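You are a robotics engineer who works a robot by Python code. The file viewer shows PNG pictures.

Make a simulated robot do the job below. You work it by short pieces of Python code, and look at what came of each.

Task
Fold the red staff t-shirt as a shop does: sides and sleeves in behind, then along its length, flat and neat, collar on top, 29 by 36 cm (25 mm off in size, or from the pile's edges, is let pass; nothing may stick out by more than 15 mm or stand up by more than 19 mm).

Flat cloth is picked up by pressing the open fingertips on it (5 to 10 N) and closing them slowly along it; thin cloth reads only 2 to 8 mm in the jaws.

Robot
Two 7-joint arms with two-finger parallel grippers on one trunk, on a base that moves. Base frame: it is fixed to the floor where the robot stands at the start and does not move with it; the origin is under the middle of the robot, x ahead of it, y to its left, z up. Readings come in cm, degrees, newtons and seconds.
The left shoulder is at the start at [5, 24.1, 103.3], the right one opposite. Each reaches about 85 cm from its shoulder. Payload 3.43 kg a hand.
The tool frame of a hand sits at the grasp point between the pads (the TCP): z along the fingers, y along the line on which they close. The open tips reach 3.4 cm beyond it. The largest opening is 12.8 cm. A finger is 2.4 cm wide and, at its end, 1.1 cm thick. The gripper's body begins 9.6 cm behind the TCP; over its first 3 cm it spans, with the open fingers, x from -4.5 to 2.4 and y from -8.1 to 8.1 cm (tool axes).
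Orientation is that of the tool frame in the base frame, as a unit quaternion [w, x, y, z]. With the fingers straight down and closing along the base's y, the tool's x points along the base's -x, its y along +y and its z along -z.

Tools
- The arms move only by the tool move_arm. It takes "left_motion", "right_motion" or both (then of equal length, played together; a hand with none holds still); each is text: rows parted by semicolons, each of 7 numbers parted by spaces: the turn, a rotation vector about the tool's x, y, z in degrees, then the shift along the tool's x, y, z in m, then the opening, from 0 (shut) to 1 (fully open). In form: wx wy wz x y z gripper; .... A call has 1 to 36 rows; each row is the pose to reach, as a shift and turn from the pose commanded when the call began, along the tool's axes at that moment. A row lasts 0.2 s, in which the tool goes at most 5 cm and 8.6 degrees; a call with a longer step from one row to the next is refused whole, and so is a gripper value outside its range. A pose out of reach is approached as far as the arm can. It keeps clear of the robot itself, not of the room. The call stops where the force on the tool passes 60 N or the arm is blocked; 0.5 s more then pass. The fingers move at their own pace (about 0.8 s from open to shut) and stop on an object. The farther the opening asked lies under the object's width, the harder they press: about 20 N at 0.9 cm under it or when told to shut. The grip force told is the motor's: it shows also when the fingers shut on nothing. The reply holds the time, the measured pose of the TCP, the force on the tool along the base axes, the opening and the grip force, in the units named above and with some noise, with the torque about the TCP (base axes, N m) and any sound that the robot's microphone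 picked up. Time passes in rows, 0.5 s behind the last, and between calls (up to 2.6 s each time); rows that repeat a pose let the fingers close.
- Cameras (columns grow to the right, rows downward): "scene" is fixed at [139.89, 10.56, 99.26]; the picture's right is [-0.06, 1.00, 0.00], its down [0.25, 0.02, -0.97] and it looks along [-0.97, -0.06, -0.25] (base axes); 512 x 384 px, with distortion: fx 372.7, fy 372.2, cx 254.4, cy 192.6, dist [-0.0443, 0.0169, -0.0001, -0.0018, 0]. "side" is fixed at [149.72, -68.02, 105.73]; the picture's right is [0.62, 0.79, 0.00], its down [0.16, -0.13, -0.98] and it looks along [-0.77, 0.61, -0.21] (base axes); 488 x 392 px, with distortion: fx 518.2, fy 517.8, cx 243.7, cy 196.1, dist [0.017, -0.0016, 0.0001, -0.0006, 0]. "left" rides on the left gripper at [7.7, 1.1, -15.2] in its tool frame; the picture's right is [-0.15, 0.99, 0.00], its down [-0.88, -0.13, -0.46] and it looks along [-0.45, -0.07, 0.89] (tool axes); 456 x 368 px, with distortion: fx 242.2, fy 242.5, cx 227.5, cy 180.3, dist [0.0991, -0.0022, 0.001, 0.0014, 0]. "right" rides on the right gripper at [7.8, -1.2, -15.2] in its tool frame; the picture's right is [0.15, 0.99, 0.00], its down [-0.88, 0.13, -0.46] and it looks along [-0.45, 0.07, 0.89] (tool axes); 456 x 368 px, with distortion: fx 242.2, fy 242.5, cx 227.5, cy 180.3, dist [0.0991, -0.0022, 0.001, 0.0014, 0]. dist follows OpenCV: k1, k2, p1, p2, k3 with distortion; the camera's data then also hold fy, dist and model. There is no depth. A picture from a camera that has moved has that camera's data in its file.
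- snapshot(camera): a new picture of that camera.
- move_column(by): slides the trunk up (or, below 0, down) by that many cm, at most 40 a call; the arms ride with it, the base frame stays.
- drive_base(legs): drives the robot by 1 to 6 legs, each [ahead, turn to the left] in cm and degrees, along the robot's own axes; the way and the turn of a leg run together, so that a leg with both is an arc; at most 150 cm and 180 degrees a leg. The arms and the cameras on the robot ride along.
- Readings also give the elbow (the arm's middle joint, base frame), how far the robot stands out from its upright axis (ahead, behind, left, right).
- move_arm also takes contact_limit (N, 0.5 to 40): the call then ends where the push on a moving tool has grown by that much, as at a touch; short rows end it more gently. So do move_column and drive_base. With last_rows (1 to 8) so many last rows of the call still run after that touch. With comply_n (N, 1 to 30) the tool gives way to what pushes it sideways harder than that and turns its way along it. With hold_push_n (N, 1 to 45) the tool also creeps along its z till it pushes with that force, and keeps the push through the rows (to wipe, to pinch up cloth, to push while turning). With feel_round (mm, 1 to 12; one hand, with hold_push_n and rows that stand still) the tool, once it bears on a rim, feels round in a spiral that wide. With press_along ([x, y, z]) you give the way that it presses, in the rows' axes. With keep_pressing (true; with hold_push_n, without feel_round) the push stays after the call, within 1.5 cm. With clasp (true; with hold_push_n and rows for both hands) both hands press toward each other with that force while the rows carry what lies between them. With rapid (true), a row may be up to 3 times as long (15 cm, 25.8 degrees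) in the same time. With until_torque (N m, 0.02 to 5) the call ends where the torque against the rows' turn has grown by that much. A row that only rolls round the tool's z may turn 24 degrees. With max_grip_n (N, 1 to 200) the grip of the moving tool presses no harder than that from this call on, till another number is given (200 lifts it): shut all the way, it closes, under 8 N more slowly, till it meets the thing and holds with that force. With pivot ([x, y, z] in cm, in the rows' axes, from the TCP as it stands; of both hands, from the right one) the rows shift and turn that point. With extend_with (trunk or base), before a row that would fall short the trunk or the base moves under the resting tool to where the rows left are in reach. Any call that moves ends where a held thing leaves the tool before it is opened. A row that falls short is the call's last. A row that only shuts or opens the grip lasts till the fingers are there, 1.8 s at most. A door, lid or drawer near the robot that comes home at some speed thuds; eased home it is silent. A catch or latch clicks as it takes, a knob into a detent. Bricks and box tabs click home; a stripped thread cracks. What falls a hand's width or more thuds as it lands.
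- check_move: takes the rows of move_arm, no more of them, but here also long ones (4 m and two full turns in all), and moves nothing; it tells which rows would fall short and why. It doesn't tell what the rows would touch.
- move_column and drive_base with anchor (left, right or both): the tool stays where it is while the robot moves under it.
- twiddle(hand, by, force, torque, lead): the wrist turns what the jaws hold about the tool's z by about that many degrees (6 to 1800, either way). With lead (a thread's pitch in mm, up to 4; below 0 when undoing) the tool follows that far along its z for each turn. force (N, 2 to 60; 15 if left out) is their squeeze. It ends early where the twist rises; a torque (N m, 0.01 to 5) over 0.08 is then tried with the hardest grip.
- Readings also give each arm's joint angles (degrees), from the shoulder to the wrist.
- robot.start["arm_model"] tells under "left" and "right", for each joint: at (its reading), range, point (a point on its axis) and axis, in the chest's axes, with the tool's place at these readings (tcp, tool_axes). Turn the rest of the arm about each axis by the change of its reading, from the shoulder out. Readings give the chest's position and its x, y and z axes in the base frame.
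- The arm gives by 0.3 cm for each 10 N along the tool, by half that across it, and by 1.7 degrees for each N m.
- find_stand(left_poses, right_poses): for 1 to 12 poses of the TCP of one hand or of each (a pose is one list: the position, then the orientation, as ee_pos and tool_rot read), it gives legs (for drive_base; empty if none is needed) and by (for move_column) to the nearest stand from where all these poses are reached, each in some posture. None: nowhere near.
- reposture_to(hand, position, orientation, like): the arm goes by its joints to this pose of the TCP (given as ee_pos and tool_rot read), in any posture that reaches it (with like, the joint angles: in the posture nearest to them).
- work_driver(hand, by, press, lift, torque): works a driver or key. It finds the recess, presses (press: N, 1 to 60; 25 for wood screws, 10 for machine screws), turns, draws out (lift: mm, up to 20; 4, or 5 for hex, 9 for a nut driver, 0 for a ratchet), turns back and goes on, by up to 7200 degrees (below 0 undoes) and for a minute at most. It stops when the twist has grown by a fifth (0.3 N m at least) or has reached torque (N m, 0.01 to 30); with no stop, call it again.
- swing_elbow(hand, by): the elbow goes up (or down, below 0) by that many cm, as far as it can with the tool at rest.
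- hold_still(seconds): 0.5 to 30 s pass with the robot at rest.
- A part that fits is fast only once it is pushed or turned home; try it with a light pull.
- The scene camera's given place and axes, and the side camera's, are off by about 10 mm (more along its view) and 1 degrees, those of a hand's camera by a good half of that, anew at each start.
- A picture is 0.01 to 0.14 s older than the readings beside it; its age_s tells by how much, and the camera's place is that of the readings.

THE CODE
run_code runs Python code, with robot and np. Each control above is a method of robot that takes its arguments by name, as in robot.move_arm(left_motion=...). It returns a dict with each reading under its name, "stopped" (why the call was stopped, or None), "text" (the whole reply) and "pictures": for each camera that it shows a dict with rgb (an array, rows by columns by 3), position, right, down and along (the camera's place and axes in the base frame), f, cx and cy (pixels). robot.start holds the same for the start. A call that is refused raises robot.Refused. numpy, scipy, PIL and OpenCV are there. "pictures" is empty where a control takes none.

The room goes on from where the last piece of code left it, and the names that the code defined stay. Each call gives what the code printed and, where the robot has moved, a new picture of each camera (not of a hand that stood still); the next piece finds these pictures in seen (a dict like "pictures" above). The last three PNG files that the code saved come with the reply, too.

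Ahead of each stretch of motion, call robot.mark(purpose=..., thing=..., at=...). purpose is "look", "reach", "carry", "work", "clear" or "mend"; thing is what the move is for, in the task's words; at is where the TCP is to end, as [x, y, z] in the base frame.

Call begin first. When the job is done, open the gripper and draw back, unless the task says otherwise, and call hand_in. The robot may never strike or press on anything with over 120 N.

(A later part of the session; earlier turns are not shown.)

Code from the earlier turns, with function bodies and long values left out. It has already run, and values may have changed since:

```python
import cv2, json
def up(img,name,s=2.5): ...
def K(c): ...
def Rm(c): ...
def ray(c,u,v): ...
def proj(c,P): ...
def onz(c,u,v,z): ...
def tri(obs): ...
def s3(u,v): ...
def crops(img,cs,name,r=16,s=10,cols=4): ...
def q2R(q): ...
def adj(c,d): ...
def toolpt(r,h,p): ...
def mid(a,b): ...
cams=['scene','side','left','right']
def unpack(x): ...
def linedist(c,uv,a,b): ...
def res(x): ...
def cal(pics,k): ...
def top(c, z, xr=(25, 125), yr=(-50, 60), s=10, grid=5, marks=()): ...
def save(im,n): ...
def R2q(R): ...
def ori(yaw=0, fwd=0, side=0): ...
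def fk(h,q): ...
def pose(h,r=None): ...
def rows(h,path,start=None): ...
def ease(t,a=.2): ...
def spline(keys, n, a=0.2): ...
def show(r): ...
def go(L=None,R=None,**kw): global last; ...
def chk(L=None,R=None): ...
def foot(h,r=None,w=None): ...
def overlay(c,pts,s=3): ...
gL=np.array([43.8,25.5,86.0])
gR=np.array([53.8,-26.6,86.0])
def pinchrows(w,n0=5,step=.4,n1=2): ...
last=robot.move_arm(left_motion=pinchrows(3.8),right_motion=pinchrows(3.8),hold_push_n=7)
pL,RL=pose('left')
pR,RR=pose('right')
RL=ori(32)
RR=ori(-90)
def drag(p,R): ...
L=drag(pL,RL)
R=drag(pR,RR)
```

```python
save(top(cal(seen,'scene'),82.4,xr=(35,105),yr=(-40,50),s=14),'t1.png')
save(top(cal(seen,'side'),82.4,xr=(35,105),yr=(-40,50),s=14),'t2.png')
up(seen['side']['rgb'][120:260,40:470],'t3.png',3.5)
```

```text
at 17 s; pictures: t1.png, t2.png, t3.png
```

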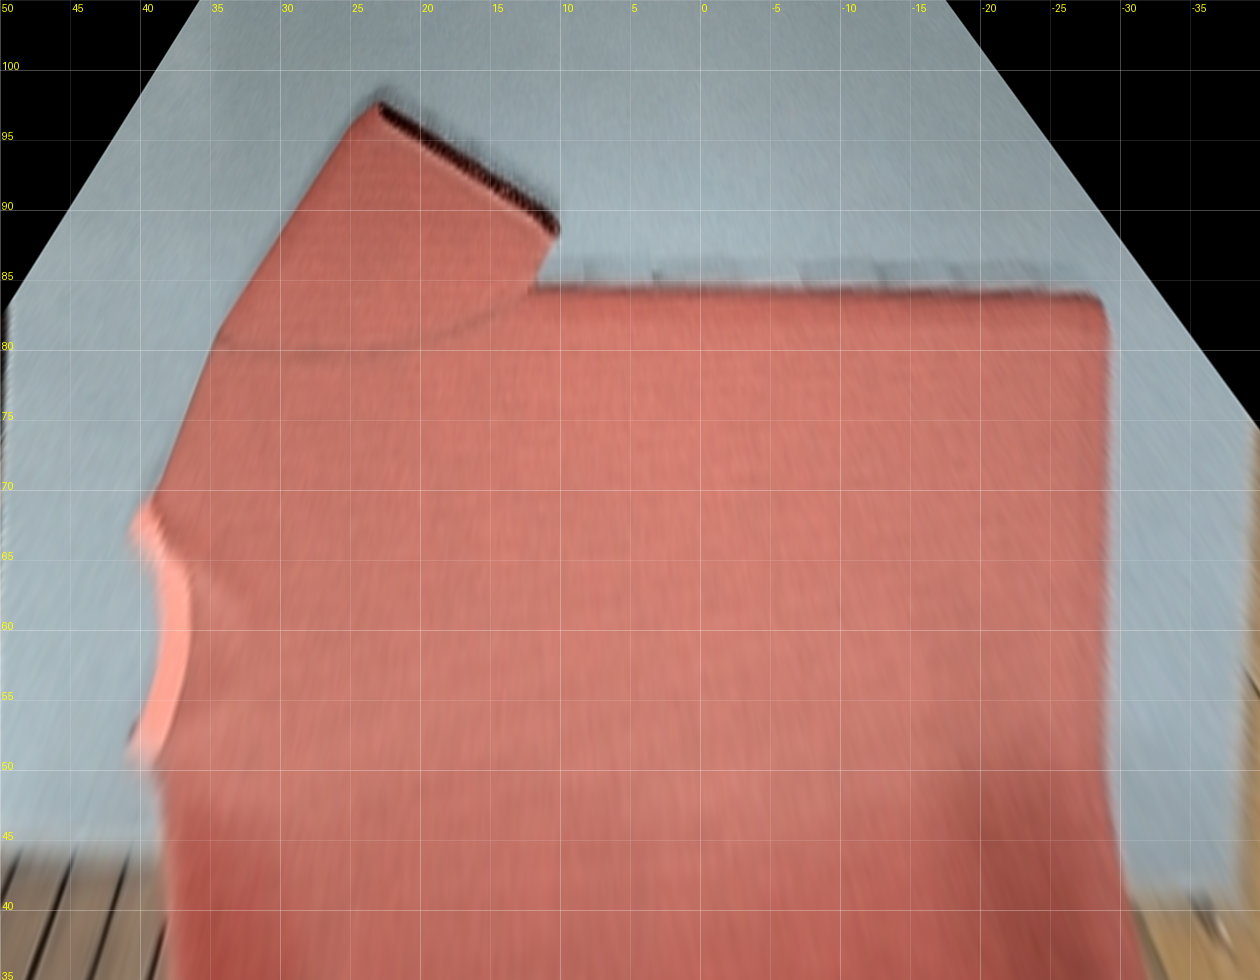

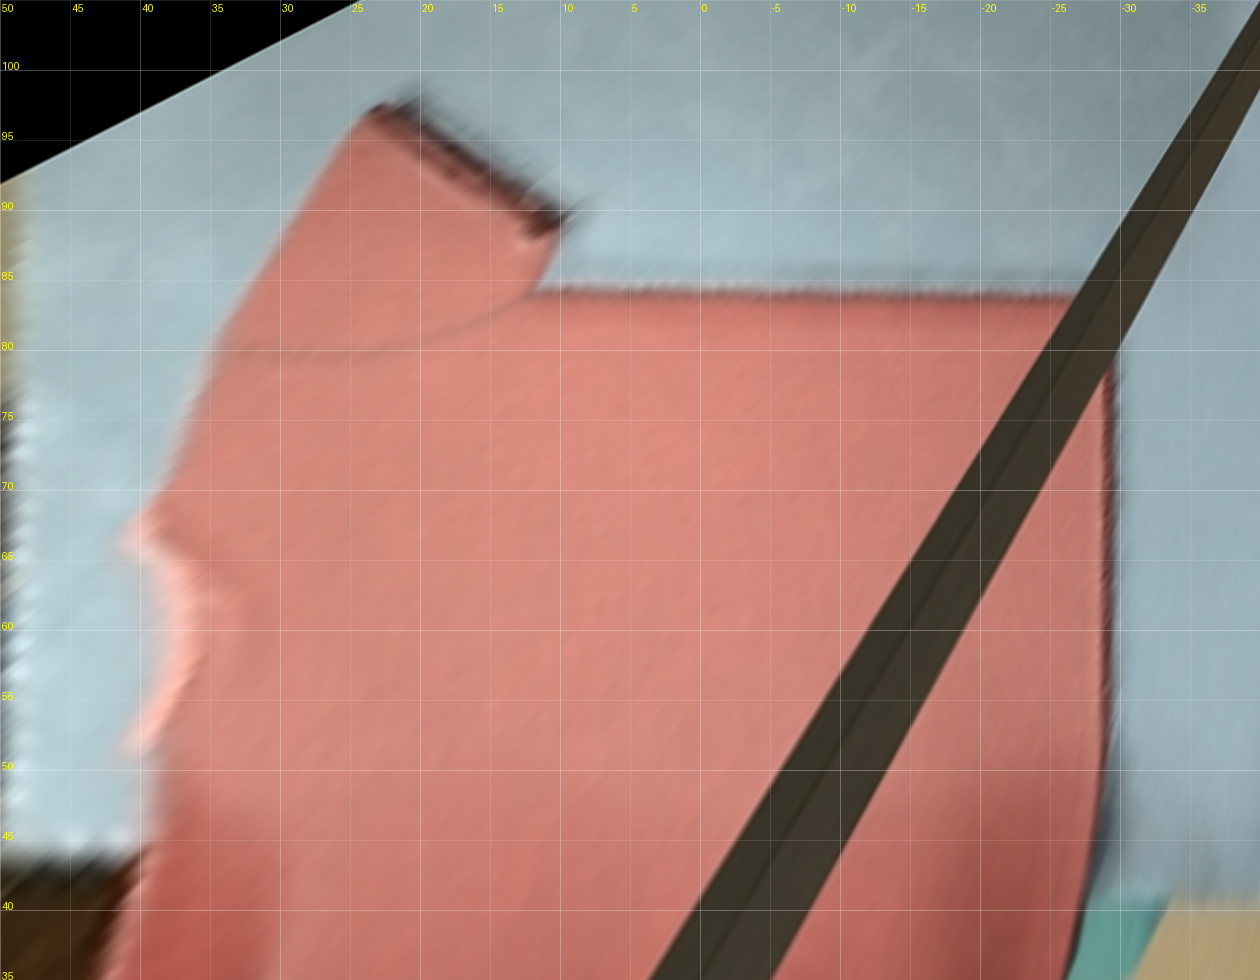

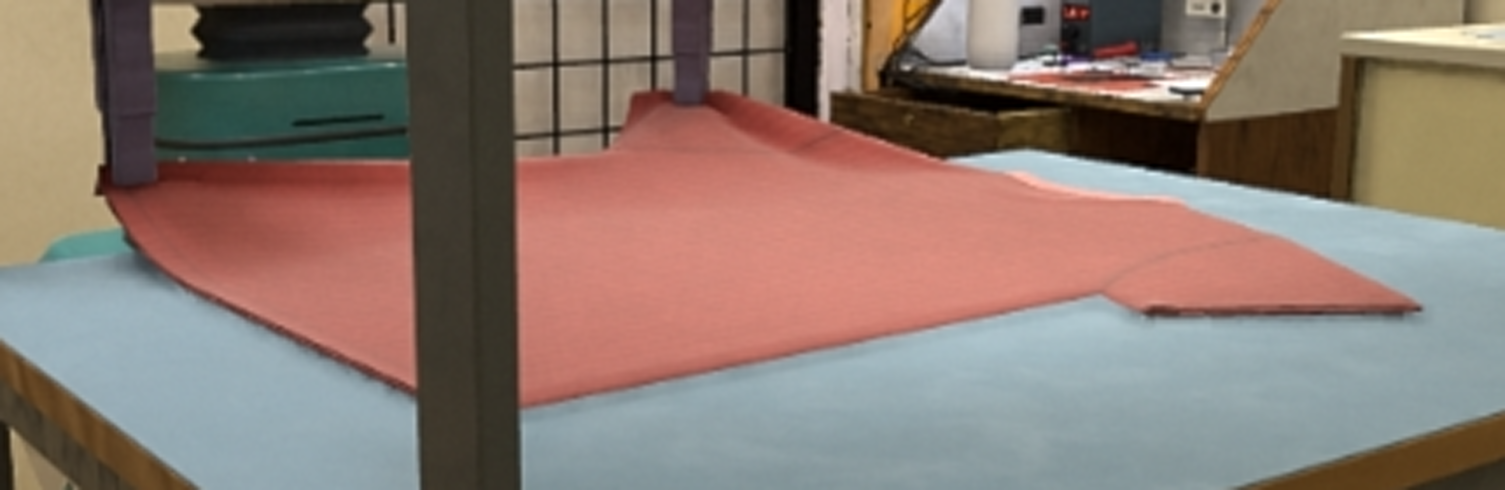

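```python
def tcp(tip,R): return np.array(tip,float)-3.4*R[:,2]
def tipof(h): return toolpt(last,h,[0,0,3.4])
def tippath(keys,n,a=.2): return [(tcp(p,R),R,g) for p,R,g in spline(keys,n,a)]
pL,RL=pose('left');pR,RR=pose('right')
L=tippath([(0,tipof('left'),RL,0),(.25,(35,25.0,94.5),ori(58,0,-3),0),(.5,(45,24.4,98),ori(90,0,-10),0),(.75,(55.5,23.8,94),ori(122,0,-18),0),(1,(61.7,23.4,83.9),ori(148,0,-25),0)],26)
R=tippath([(0,tipof('right'),RR,0),(.25,(41,-26.7,87.8),ori(-90,-4),0),(.5,(44.3,-26.7,88.4),ori(-90,-12),0),(.75,(47.5,-26.7,87),ori(-90,-22),0),(1,(49.9,-26.7,83.9),ori(-90,-32),0)],26)
chk(L,R)
```

```text
every row is in reach
at 17 s; pictures: scene, side
```

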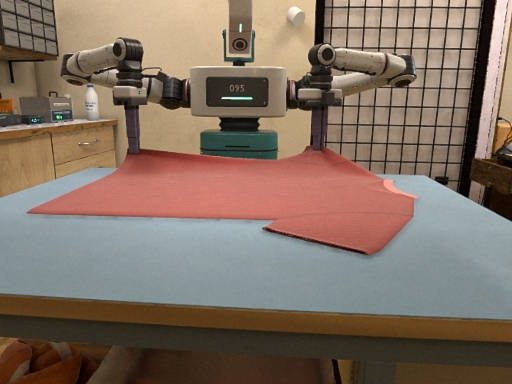

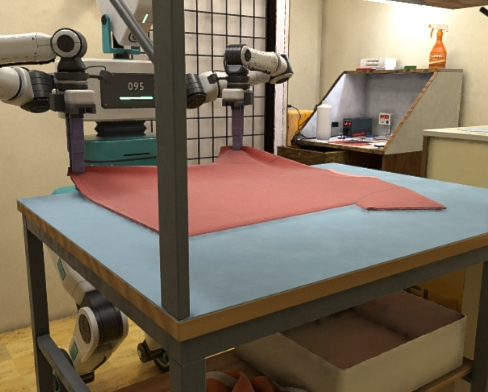

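```python
robot.mark(purpose='work',thing='red staff t-shirt: fold near side and sleeve in',at=list(L[-1][0]))
r=go(L,R)
```

```text
t 22.6 stopped None
left [61.64, 24.78, 87.12] z [ 0.01 -0.42 -0.91] F [-0.8, -0.7, -0.1] w 0.33 gf 19.8 q [103.5, 31.8, -111.6, 45.7, -47.2, 83.0, -22.7] el [31.7, 38.9, 108.9]
right [51.71, -26.7, 86.83] z [-0.53 -0.   -0.85] F [0.4, 1.6, 0.6] w 0.43 gf 19.2 q [102.8, 17.5, -122.3, 35.8, -52.3, 115.1, -75.3] el [34.6, -31.8, 108.9]
chest [-0.01, 0.0, 103.29] base [0.22, 0.06, 0.1]
  > left joints allow a turn about the tool's z of: [150.0, -200.0]
  > right joints allow a turn about the tool's z of: [250.0, -90.0]
at 23 s; pictures: scene, right, left, side
```

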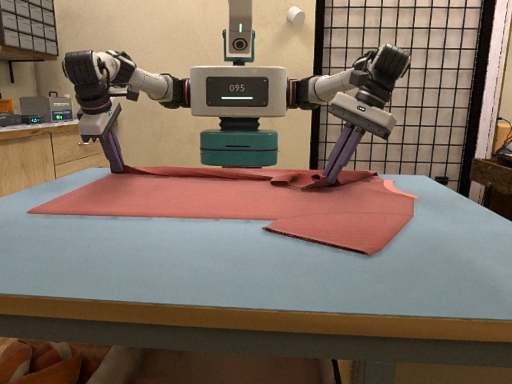

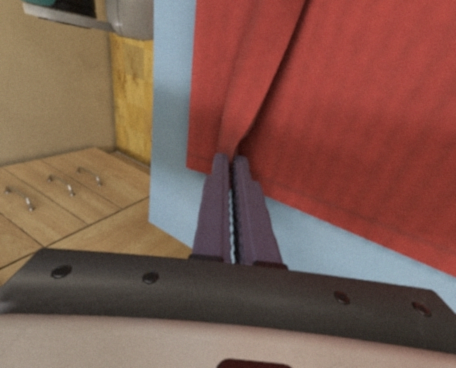

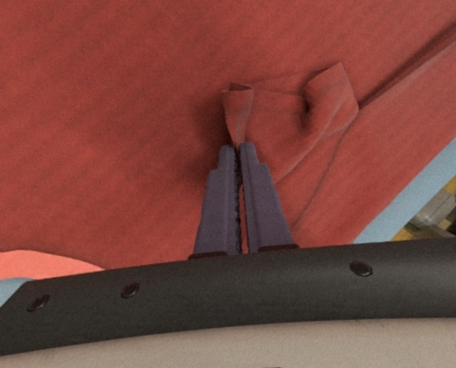

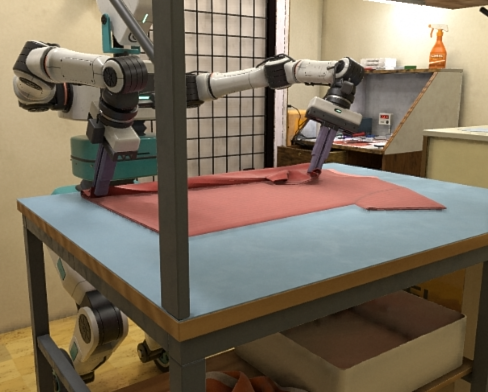

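```python
a=top(cal(seen,'left'),83,xr=(36,76),yr=(-5,45),s=18,grid=2)
b=top(cal(seen,'right'),83,xr=(36,76),yr=(-40,-5),s=18,grid=2)
save(np.hstack([a,b]),'t1.png')
save(np.vstack([cv2.resize(seen['side']['rgb'][145:225,70:370],None,fx=5,fy=5,interpolation=cv2.INTER_CUBIC),cv2.resize(seen['scene']['rgb'][150:220,100:400],None,fx=5,fy=5,interpolation=cv2.INTER_CUBIC)]),'t3.png')
up(seen['left']['rgb'][:290],'t2.png',3)
```

```text
at 23 s; pictures: t1.png, t3.png, t2.png
```

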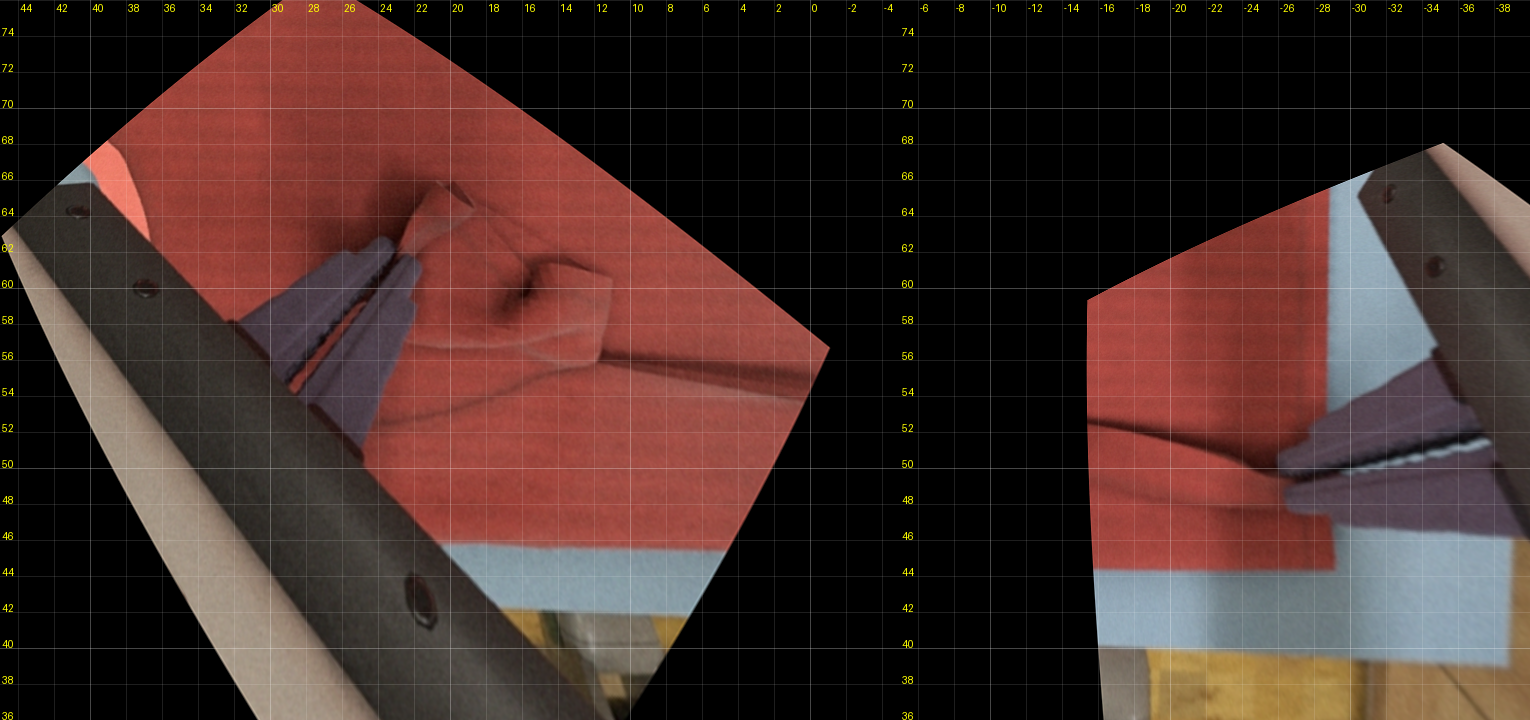

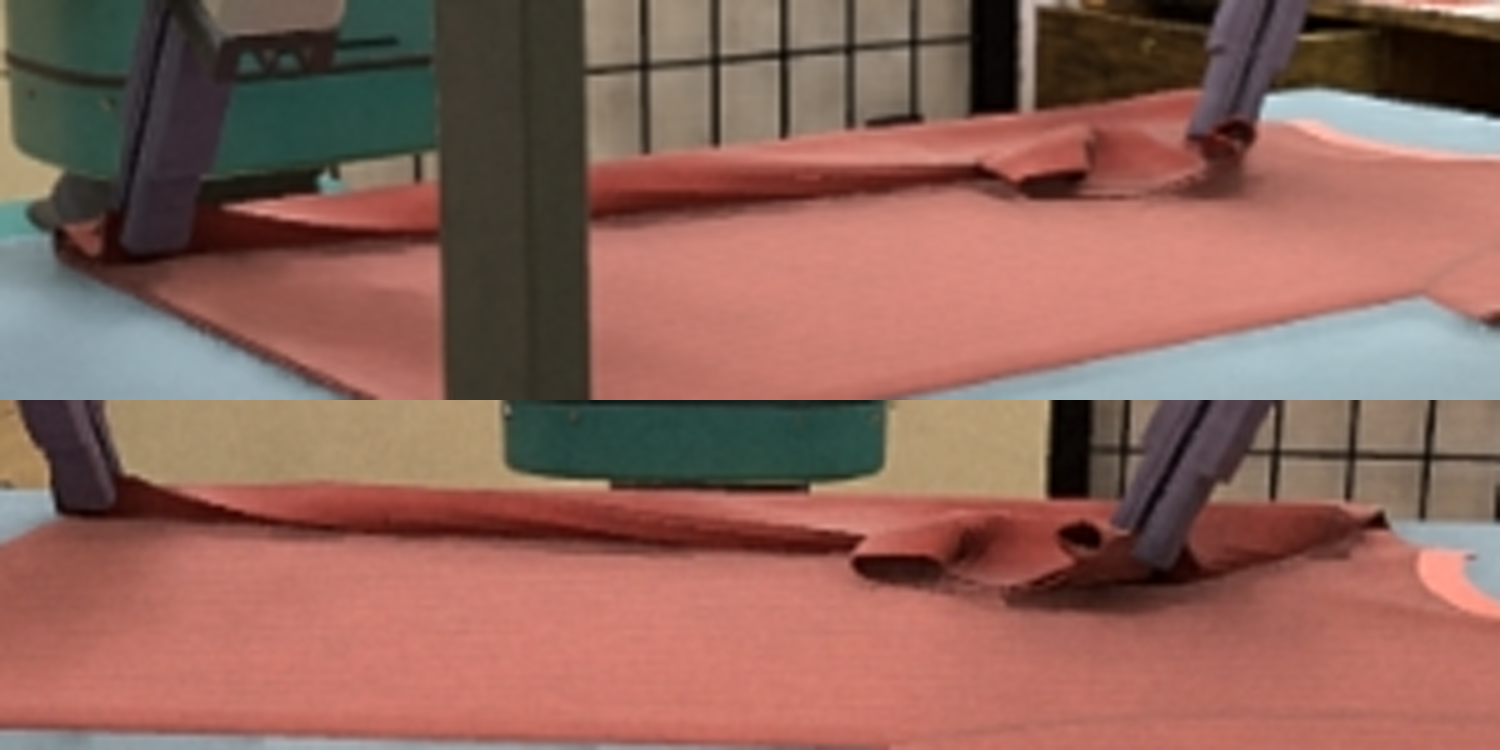

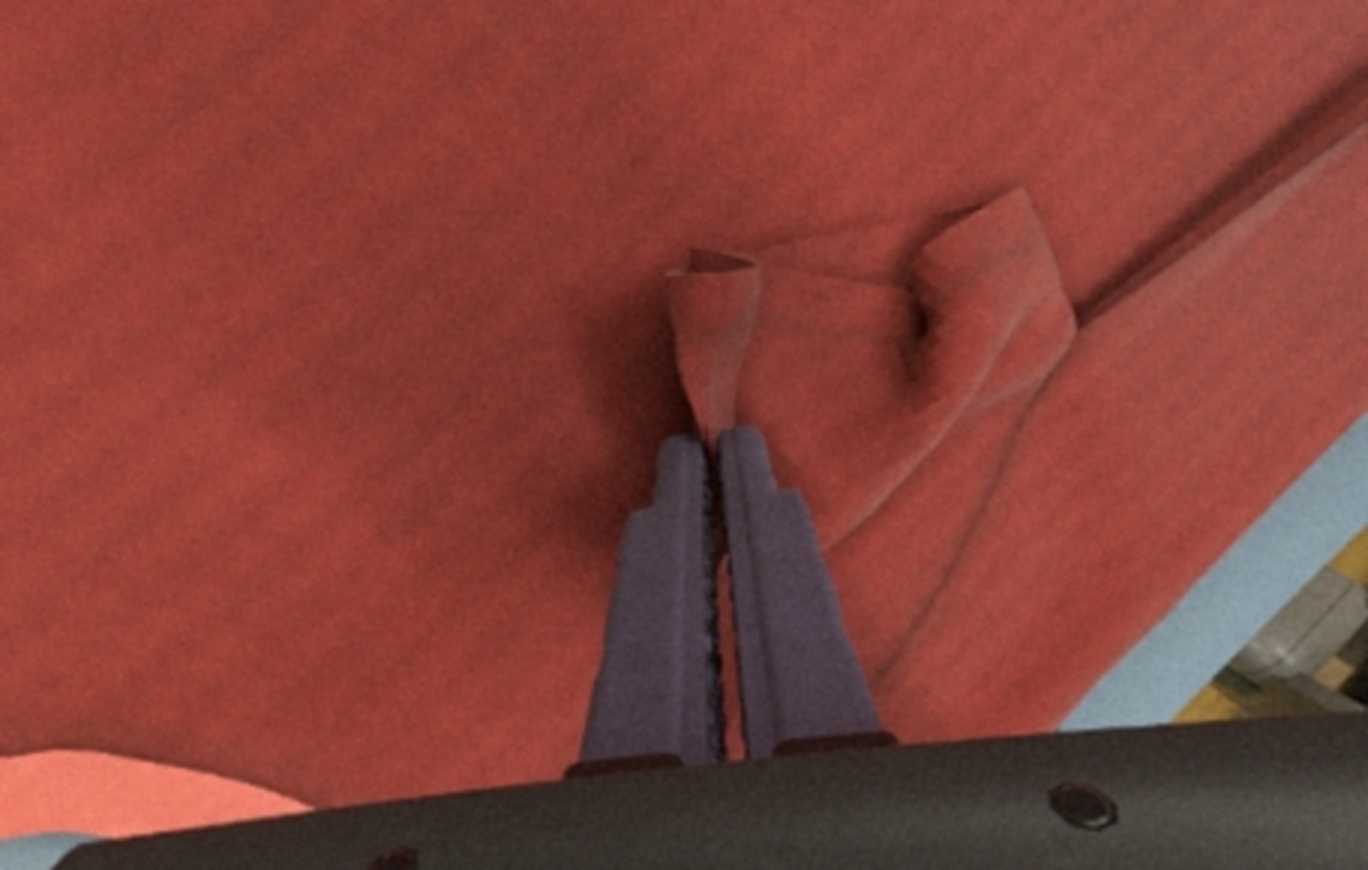

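```python
pL,RL=pose('left');pR,RR=pose('right')
tl=tipof('left');tr=tipof('right')
nL=np.array([.53,.848,0]);nR=np.array([1.,0,0])
L=tippath([(0,tl,RL,0.4),(1,tl+2.4*nL+[0,0,.4],ori(148,0,-15),4.4)],7,.1)
R=tippath([(0,tr,RR,0.4),(1,tr+2.4*nR+[0,0,.4],ori(-90,-15),4.4)],7,.1)
robot.mark(purpose='clear',thing='red staff t-shirt: let go of near side',at=list(L[-1][0]))
r=go(L,R)
def zoomfix(n='t3.png',a=(145,235,70,370),b=(150,230,100,400)):
    save(np.vstack([cv2.resize(seen['side']['rgb'][a[0]:a[1],a[2]:a[3]],None,fx=5,fy=5,interpolation=cv2.INTER_CUBIC),cv2.resize(seen['scene']['rgb'][b[0]:b[1],b[2]:b[3]],None,fx=5,fy=5,interpolation=cv2.INTER_CUBIC)]),n)
```

```text
t 24.4 stopped None
left [62.98, 26.32, 87.73] z [-0.   -0.26 -0.96] F [-2.0, -0.3, -1.4] w 4.42 gf 0.1 q [104.6, 24.7, -114.9, 36.6, -52.1, 87.9, -23.1] el [33.2, 35.4, 109.8]
right [53.2, -26.77, 87.6] z [-0.26  0.   -0.97] F [1.9, 1.5, -0.7] w 4.42 gf 0.0 q [112.0, 28.9, -120.6, 60.1, -57.4, 97.2, -65.3] el [31.3, -37.6, 112.8]
chest [-0.01, -0.01, 103.28] base [0.22, 0.06, 0.1]
  > left joints allow a turn about the tool's z of: [150.0, -200.0]
  > right joints allow a turn about the tool's z of: [240.0, -110.0]
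at 24 s; pictures: scene, right, left, side
```

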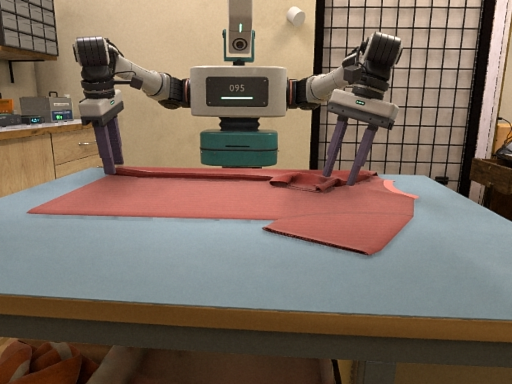

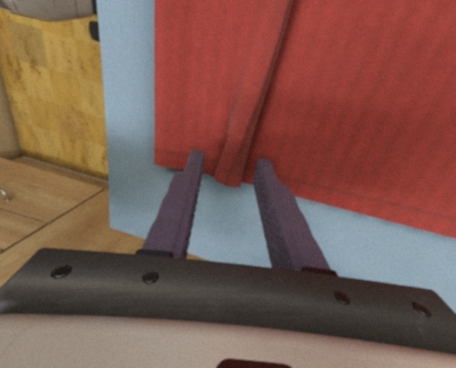

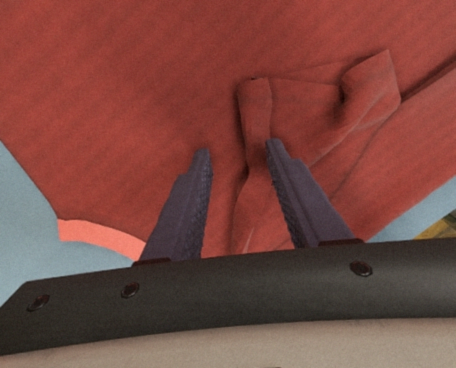

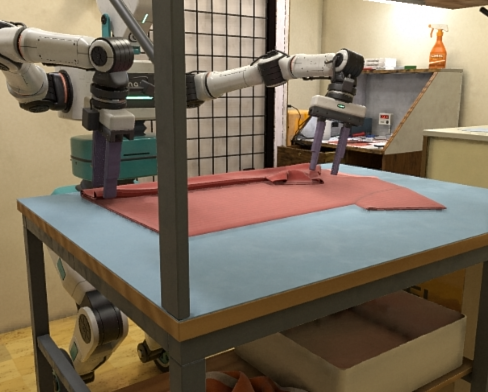

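```python
zoomfix()
save(np.hstack([cv2.resize(seen['left']['rgb'][30:270,190:420],None,fx=3.5,fy=3.5,interpolation=cv2.INTER_CUBIC),cv2.resize(seen['right']['rgb'][0:240,140:330],None,fx=3.5,fy=3.5,interpolation=cv2.INTER_CUBIC)]),'t2.png')
a=top(cal(seen,'left'),83.3,xr=(40,72),yr=(5,42),s=22,grid=2,marks=foot('left'))
b=top(cal(seen,'right'),83.3,xr=(40,72),yr=(-38,-10),s=22,grid=2,marks=foot('right'))
save(np.hstack([a,b]),'t1.png')
```

```text
at 24 s; pictures: t3.png, t2.png, t1.png
```

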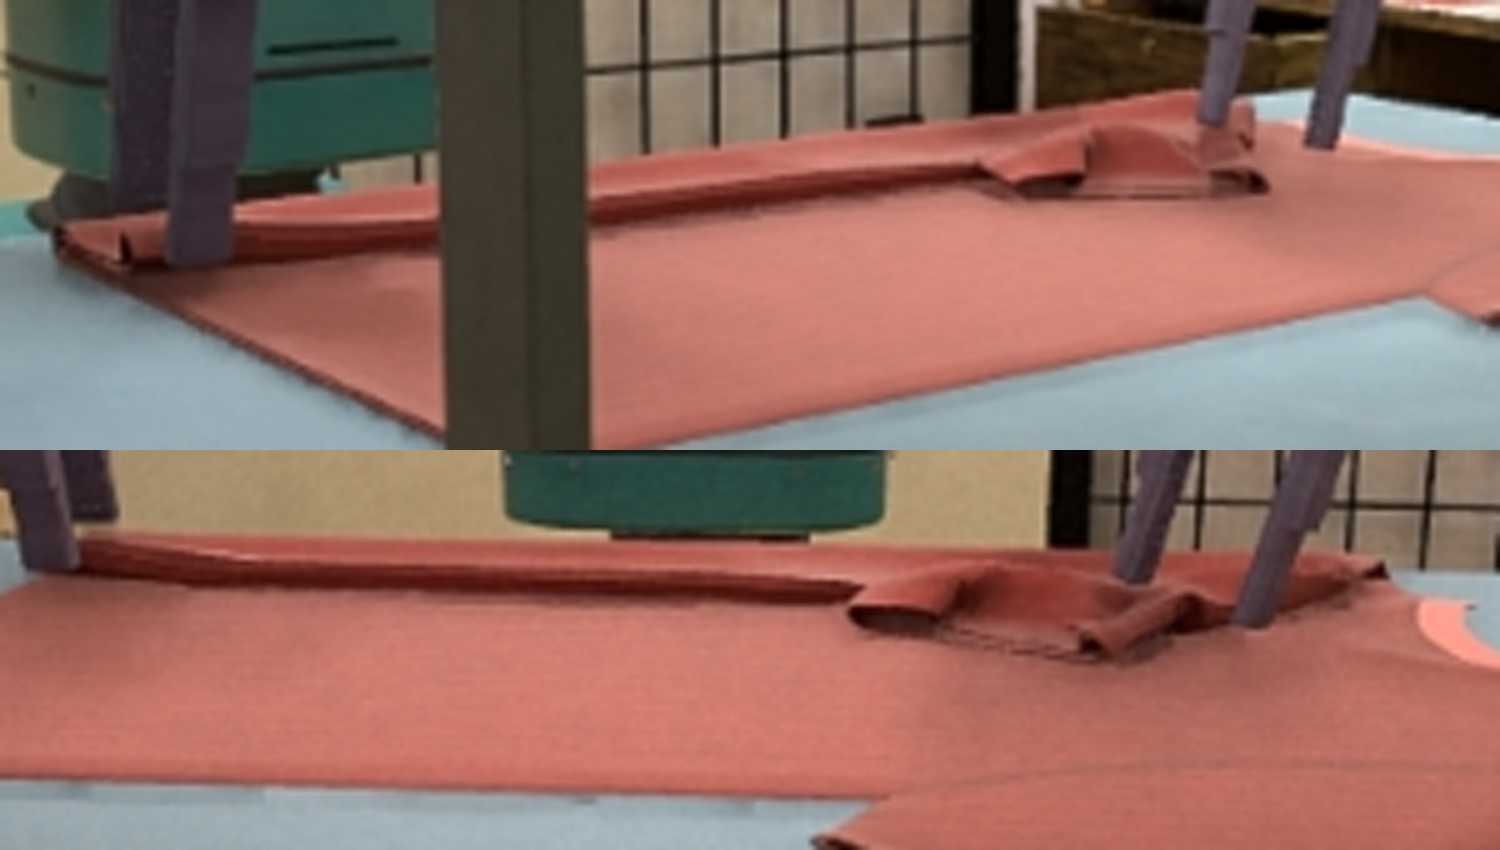

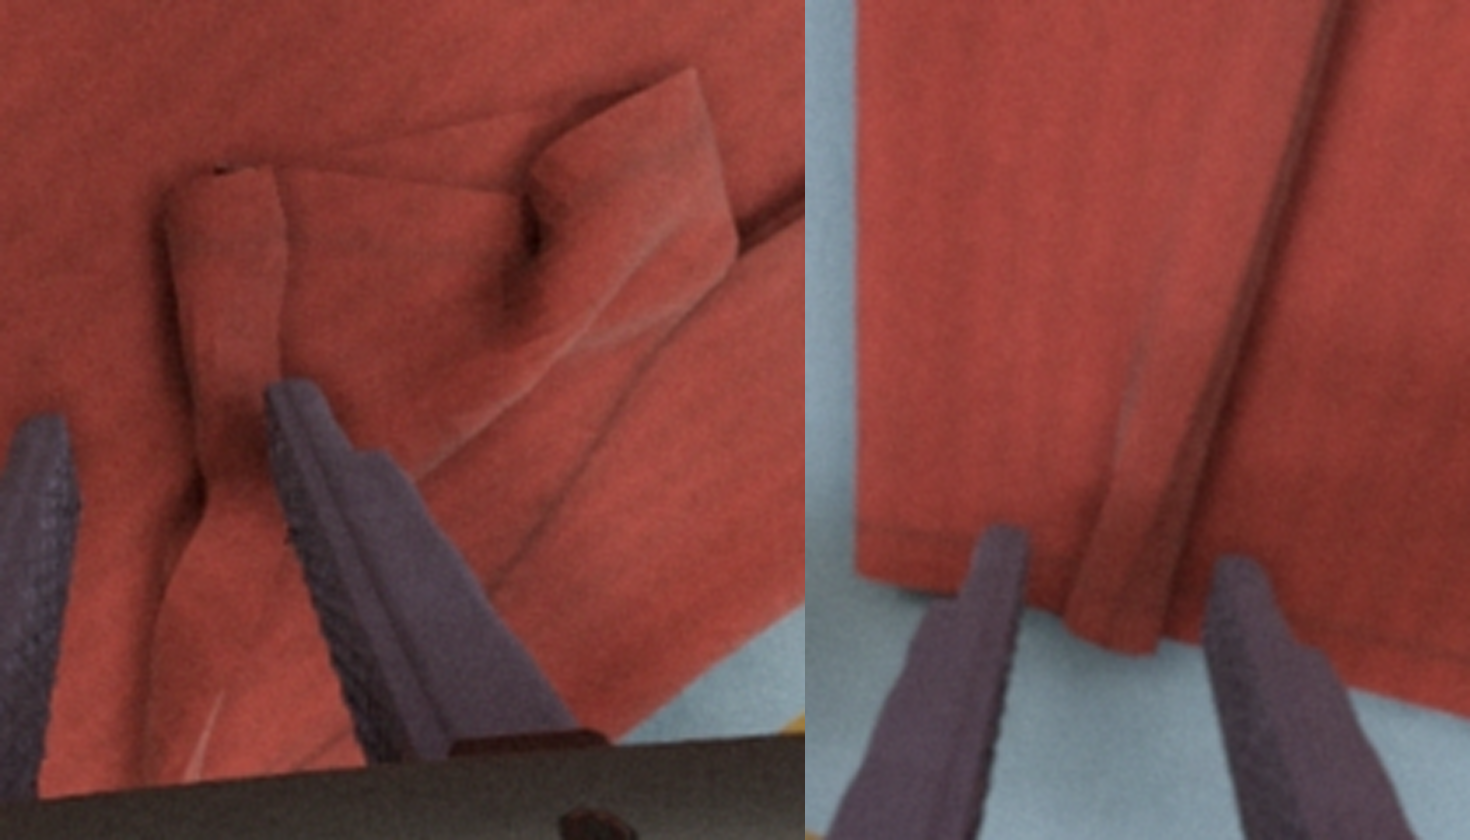

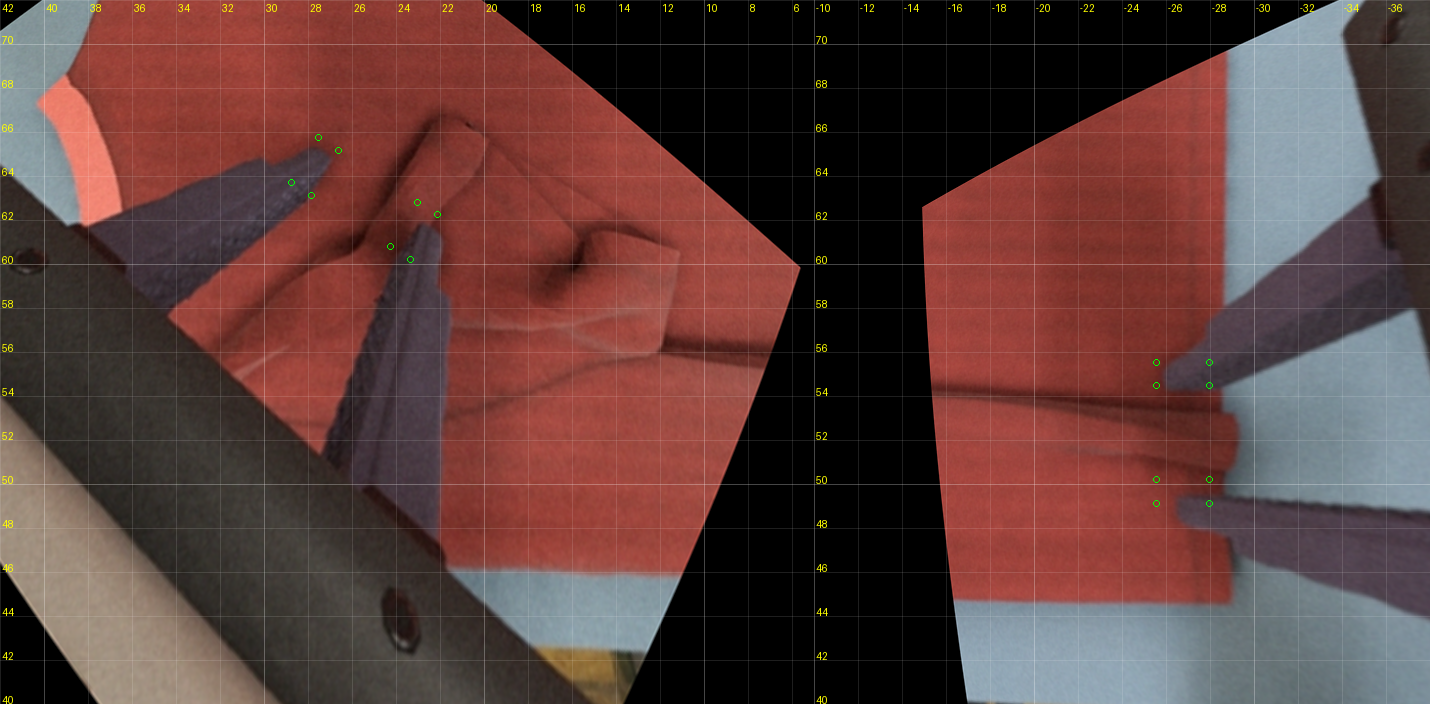

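```python
Cc={k:cal(seen,k) for k in cams}
def zs(u,v,a=(145,70)): return (a[1]+(u+.5)/5-.5,a[0]+(v+.5)/5-.5)
def zc(u,v,b=(150,100),off=450): return (b[1]+(u+.5)/5-.5,b[0]+(v-off+.5)/5-.5)
def zl(u,v): return (190+(u+.5)/3.5-.5,30+(v+.5)/3.5-.5)
def zr(u,v): return (140+(u-805+.5)/3.5-.5,(v+.5)/3.5-.5)
for n,o in {'lowcorner':[('side',zs(1013,181)),('scene',zc(848,612)),('left',zl(695,68))],
 'pit':[('side',zs(978,166)),('scene',zc(864,586)),('left',zl(738,245))],
 'cuffbulge':[('side',zs(1085,172)),('scene',zc(935,612)),('left',zl(530,170))],
 'ridge':[('side',zs(1095,127)),('scene',zc(975,563)),('left',zl(590,335))],
 'tipin':[('side',zs(1212,174)),('scene',zc(1080,636)),('left',zl(272,168))],
 'tipout':[('side',zs(1268,185)),('scene',zc(1108,655)),('left',zl(168,195))],
 'hemridge':[('side',zs(122,235)),('right',zr(1075,630))],
 'hemfold':[('side',zs(55,232)),('right',zr(856,572))],
 }.items():
    p,e=tri([(Cc[k],*uv) for k,uv in o]);print(n,p.round(1),e)
# silhouette height of the fold, from the scene camera
for u,v in [(200,533),(400,538),(600,542),(800,545),(1000,548),(1330,552)]:
    c=Cc['scene'];d=ray(c,*zc(u,v));print((c['position']+d*(46-c['position'][0])/d[0]).round(1))
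```

```text
lowcorner [60.5 11.1 83.3] [array([0. , 0.5]), array([ 0.2, -0.4]), array([ 0.7, -0.5])]
pit [56.5 12.  83.6] [array([-0.9, -0.3]), array([1.3, 0.3]), array([ 0.7, -2.4])]
cuffbulge [61.3 14.9 83.5] [array([0.2, 0.5]), array([0.9, 0.1]), array([ 3.6, -1.5])]
ridge [58.8 17.  85.3] [array([-2.5, -0.4]), array([ 2.1, -0.5]), array([-4. , -4.6])]
tipin [65.3 20.  83.5] [array([2. , 0.2]), array([-2.4, -0.3]), array([0.5, 4.4])]
tipout [66.7 21.7 83. ] [array([-0.2,  0.2]), array([ 1., -0.]), array([ 1.7, -1.5])]
hemridge [ 51.3 -28.4  84.2] [array([-0.4, -0.2]), array([ 0.6, -0.7])]
hemfold [ 44.7 -28.7  83.4] [array([-0.6, -0.4]), array([ 1. , -1.2])]
[ 46.  -22.5  83.8]
[ 46.  -12.   83.7]
[46.  -1.7 83.6]
[46.   8.6 83.6]
[46.  18.7 83.6]
[46.  35.5 83.7]
at 24 s; pictures: none, as the robot has not moved
```

```python
pL,RL=pose('left');pR,RR=pose('right')
tl=tipof('left');tr=tipof('right')
L=tippath([(0,tl,RL,4.4),(.1,(62,24.5,87.2),ori(148,0,-10),3.6),(.26,(55,17.5,87),ori(148,0,0),1.5),(.38,(53.6,16,83.6),ori(148,0,0),1.5),(.62,(61.5,17.2,83.35),ori(148,3,0),1.5),(.88,(67.5,25,83.3),ori(148,12,0),1.5),(1,(69.5,27,86.5),ori(148,17,0),1.5)],32,.08)
R=tippath([(0,tr,RR,4.4),(.3,(52.2,-26.7,83.45),ori(-90,0),4.4),(.8,(57.5,-26.7,83.35),ori(-90,0),4.4),(1,(59.5,-26.7,86.5),ori(-90,0),3.8)],32,.08)
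chk(L,R)
robot.mark(purpose='work',thing='red staff t-shirt: smooth the folded sleeve and hem corner',at=list(L[-1][0]))
r=go(L,R)
zoomfix()
```

```text
every row is in reach
t 31.6 stopped None
left [68.53, 26.99, 89.74] z [ 0.29  0.   -0.96] F [-0.8, -0.2, -1.8] w 1.52 gf 0.2 q [111.3, 23.0, -122.4, 47.6, -65.3, 70.8, -13.0] el [32.6, 34.7, 113.0]
right [59.49, -26.72, 89.84] z [-0.01  0.   -1.  ] F [-0.1, -0.9, -0.5] w 3.83 gf 0.1 q [113.4, 27.5, -118.8, 56.3, -62.9, 88.1, -67.1] el [31.4, -36.9, 113.7]
chest [-0.0, 0.0, 103.34] base [0.22, 0.06, 0.1]
  > left joints allow a turn about the tool's z of: [160.0, -190.0]
  > right joints allow a turn about the tool's z of: [240.0, -100.0]
at 32 s; pictures: scene, right, left, side, t3.png
```

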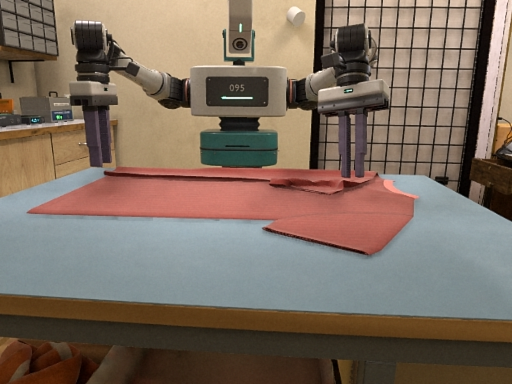

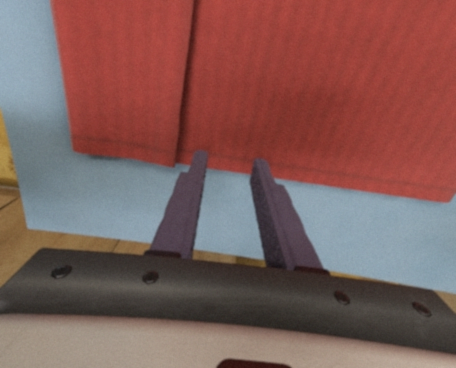

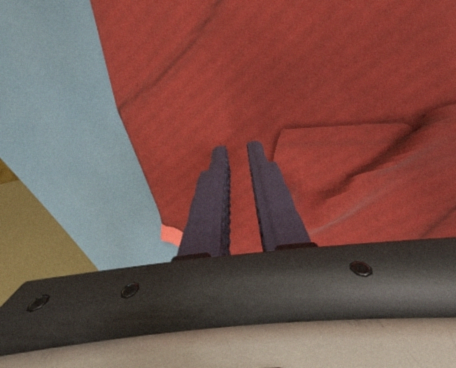

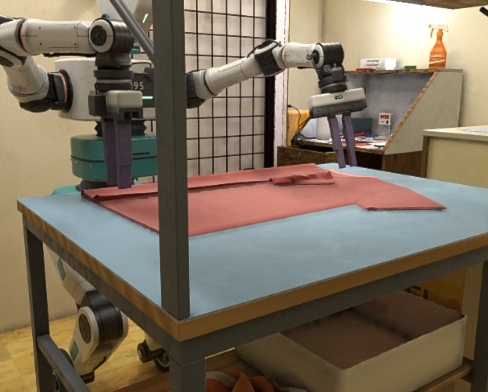

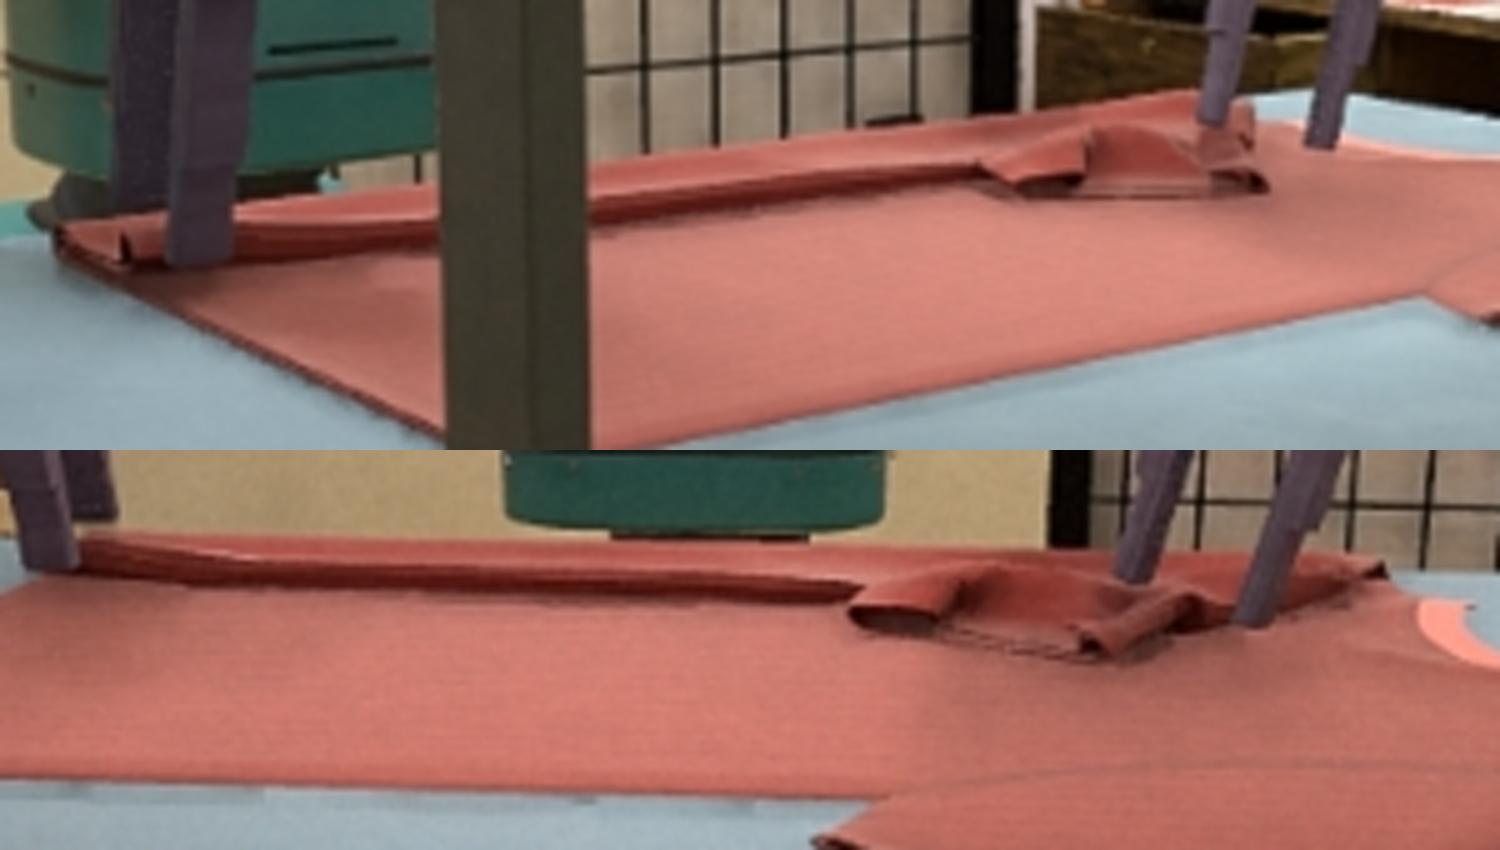

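```python
zoomfix()
a=top(cal(seen,'left'),83.3,xr=(40,90),yr=(0,42),s=18,grid=2)
b=top(cal(seen,'right'),83.0,xr=(40,90),yr=(-38,-5),s=18,grid=2)
save(np.hstack([a,b]),'t1.png')
```

```text
at 32 s; pictures: t3.png, t1.png
```

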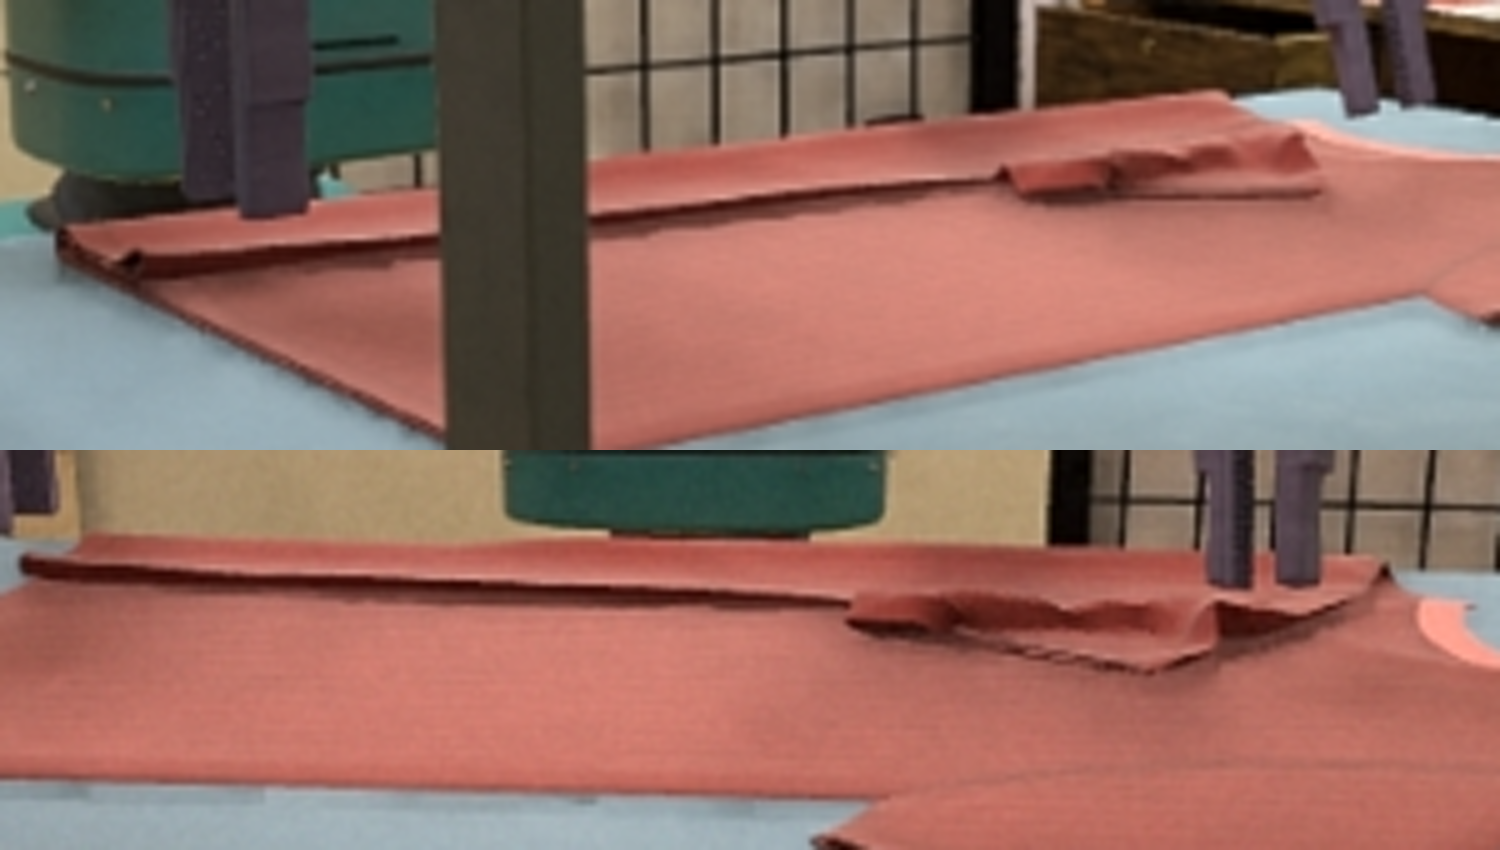

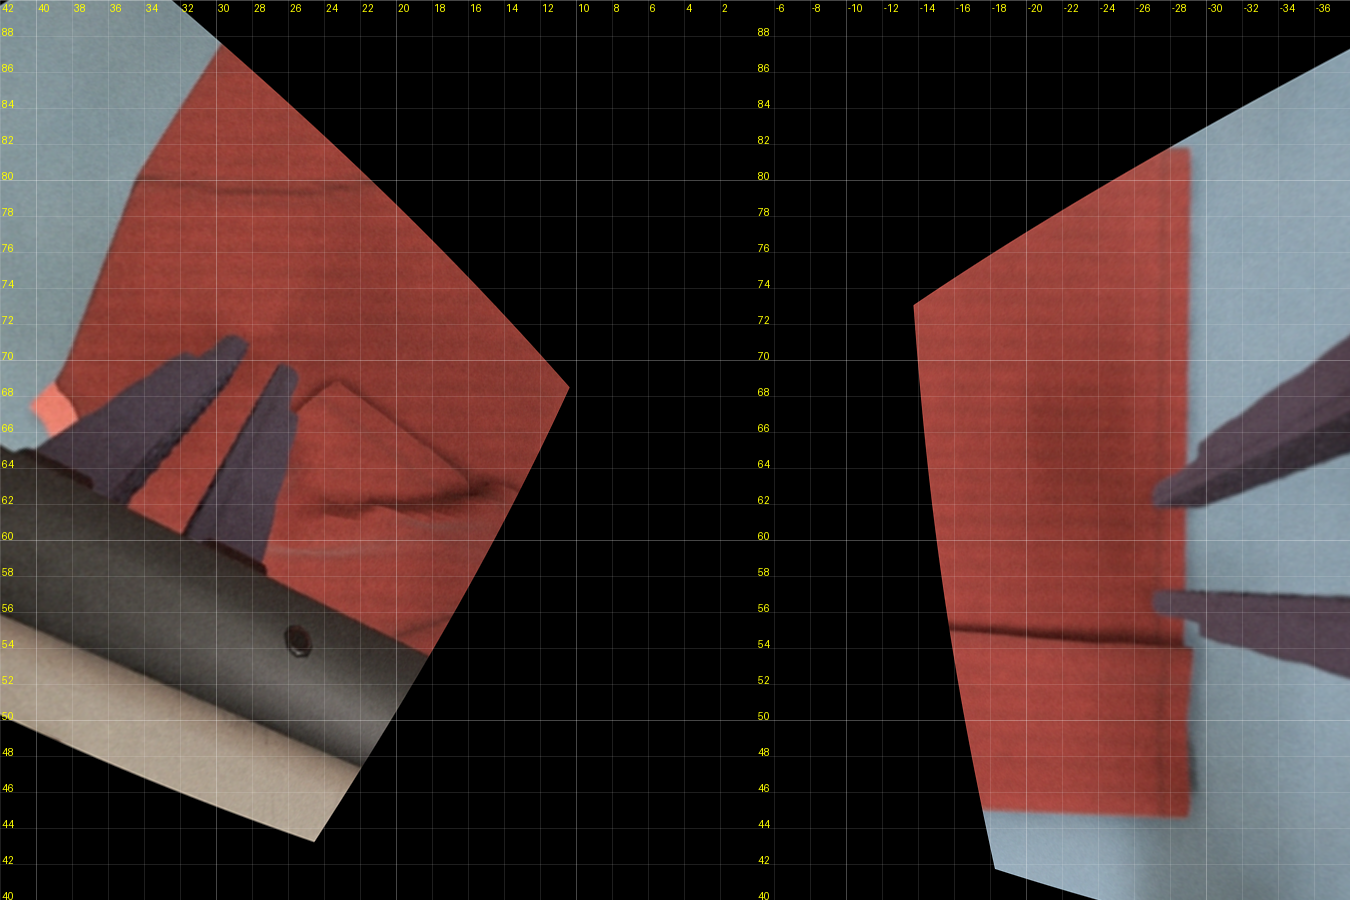

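```python
Cc={k:cal(seen,k) for k in cams}
def onx(c,uv,x):
    d=ray(c,*uv);return c['position']+d*(x-c['position'][0])/d[0]
for u,v in [(960,594),(1040,600),(1120,600),(1210,602)]: print(onx(Cc['scene'],zc(u,v),60.3).round(1))
for n,o in {'peak':[('side',zs(1298,131)),('scene',zc(1215,602))],'tip':[('side',zs(1320,190)),('scene',zc(1152,670))],'shcorner':[('side',zs(1222,93)),('scene',zc(1380,562))]}.items():
    p,e=tri([(Cc[k],*uv) for k,uv in o]);print(n,p.round(1),e)
save(top(Cc['scene'],82.4,xr=(40,105),yr=(-35,45),s=16),'t1.png')
```

```text
[60.3 15.9 84.1]
[60.3 19.3 83.9]
[60.3 22.8 83.9]
[60.3 26.7 83.9]
peak [64.5 26.1 84.8] [array([0. , 0.3]), array([ 0. , -0.3])]
tip [68.9 22.9 83. ] [array([0. , 0.2]), array([ 0. , -0.2])]
shcorner [48.5 37.3 83.8] [array([0. , 0.2]), array([ 0. , -0.2])]
at 32 s; pictures: t1.png
```

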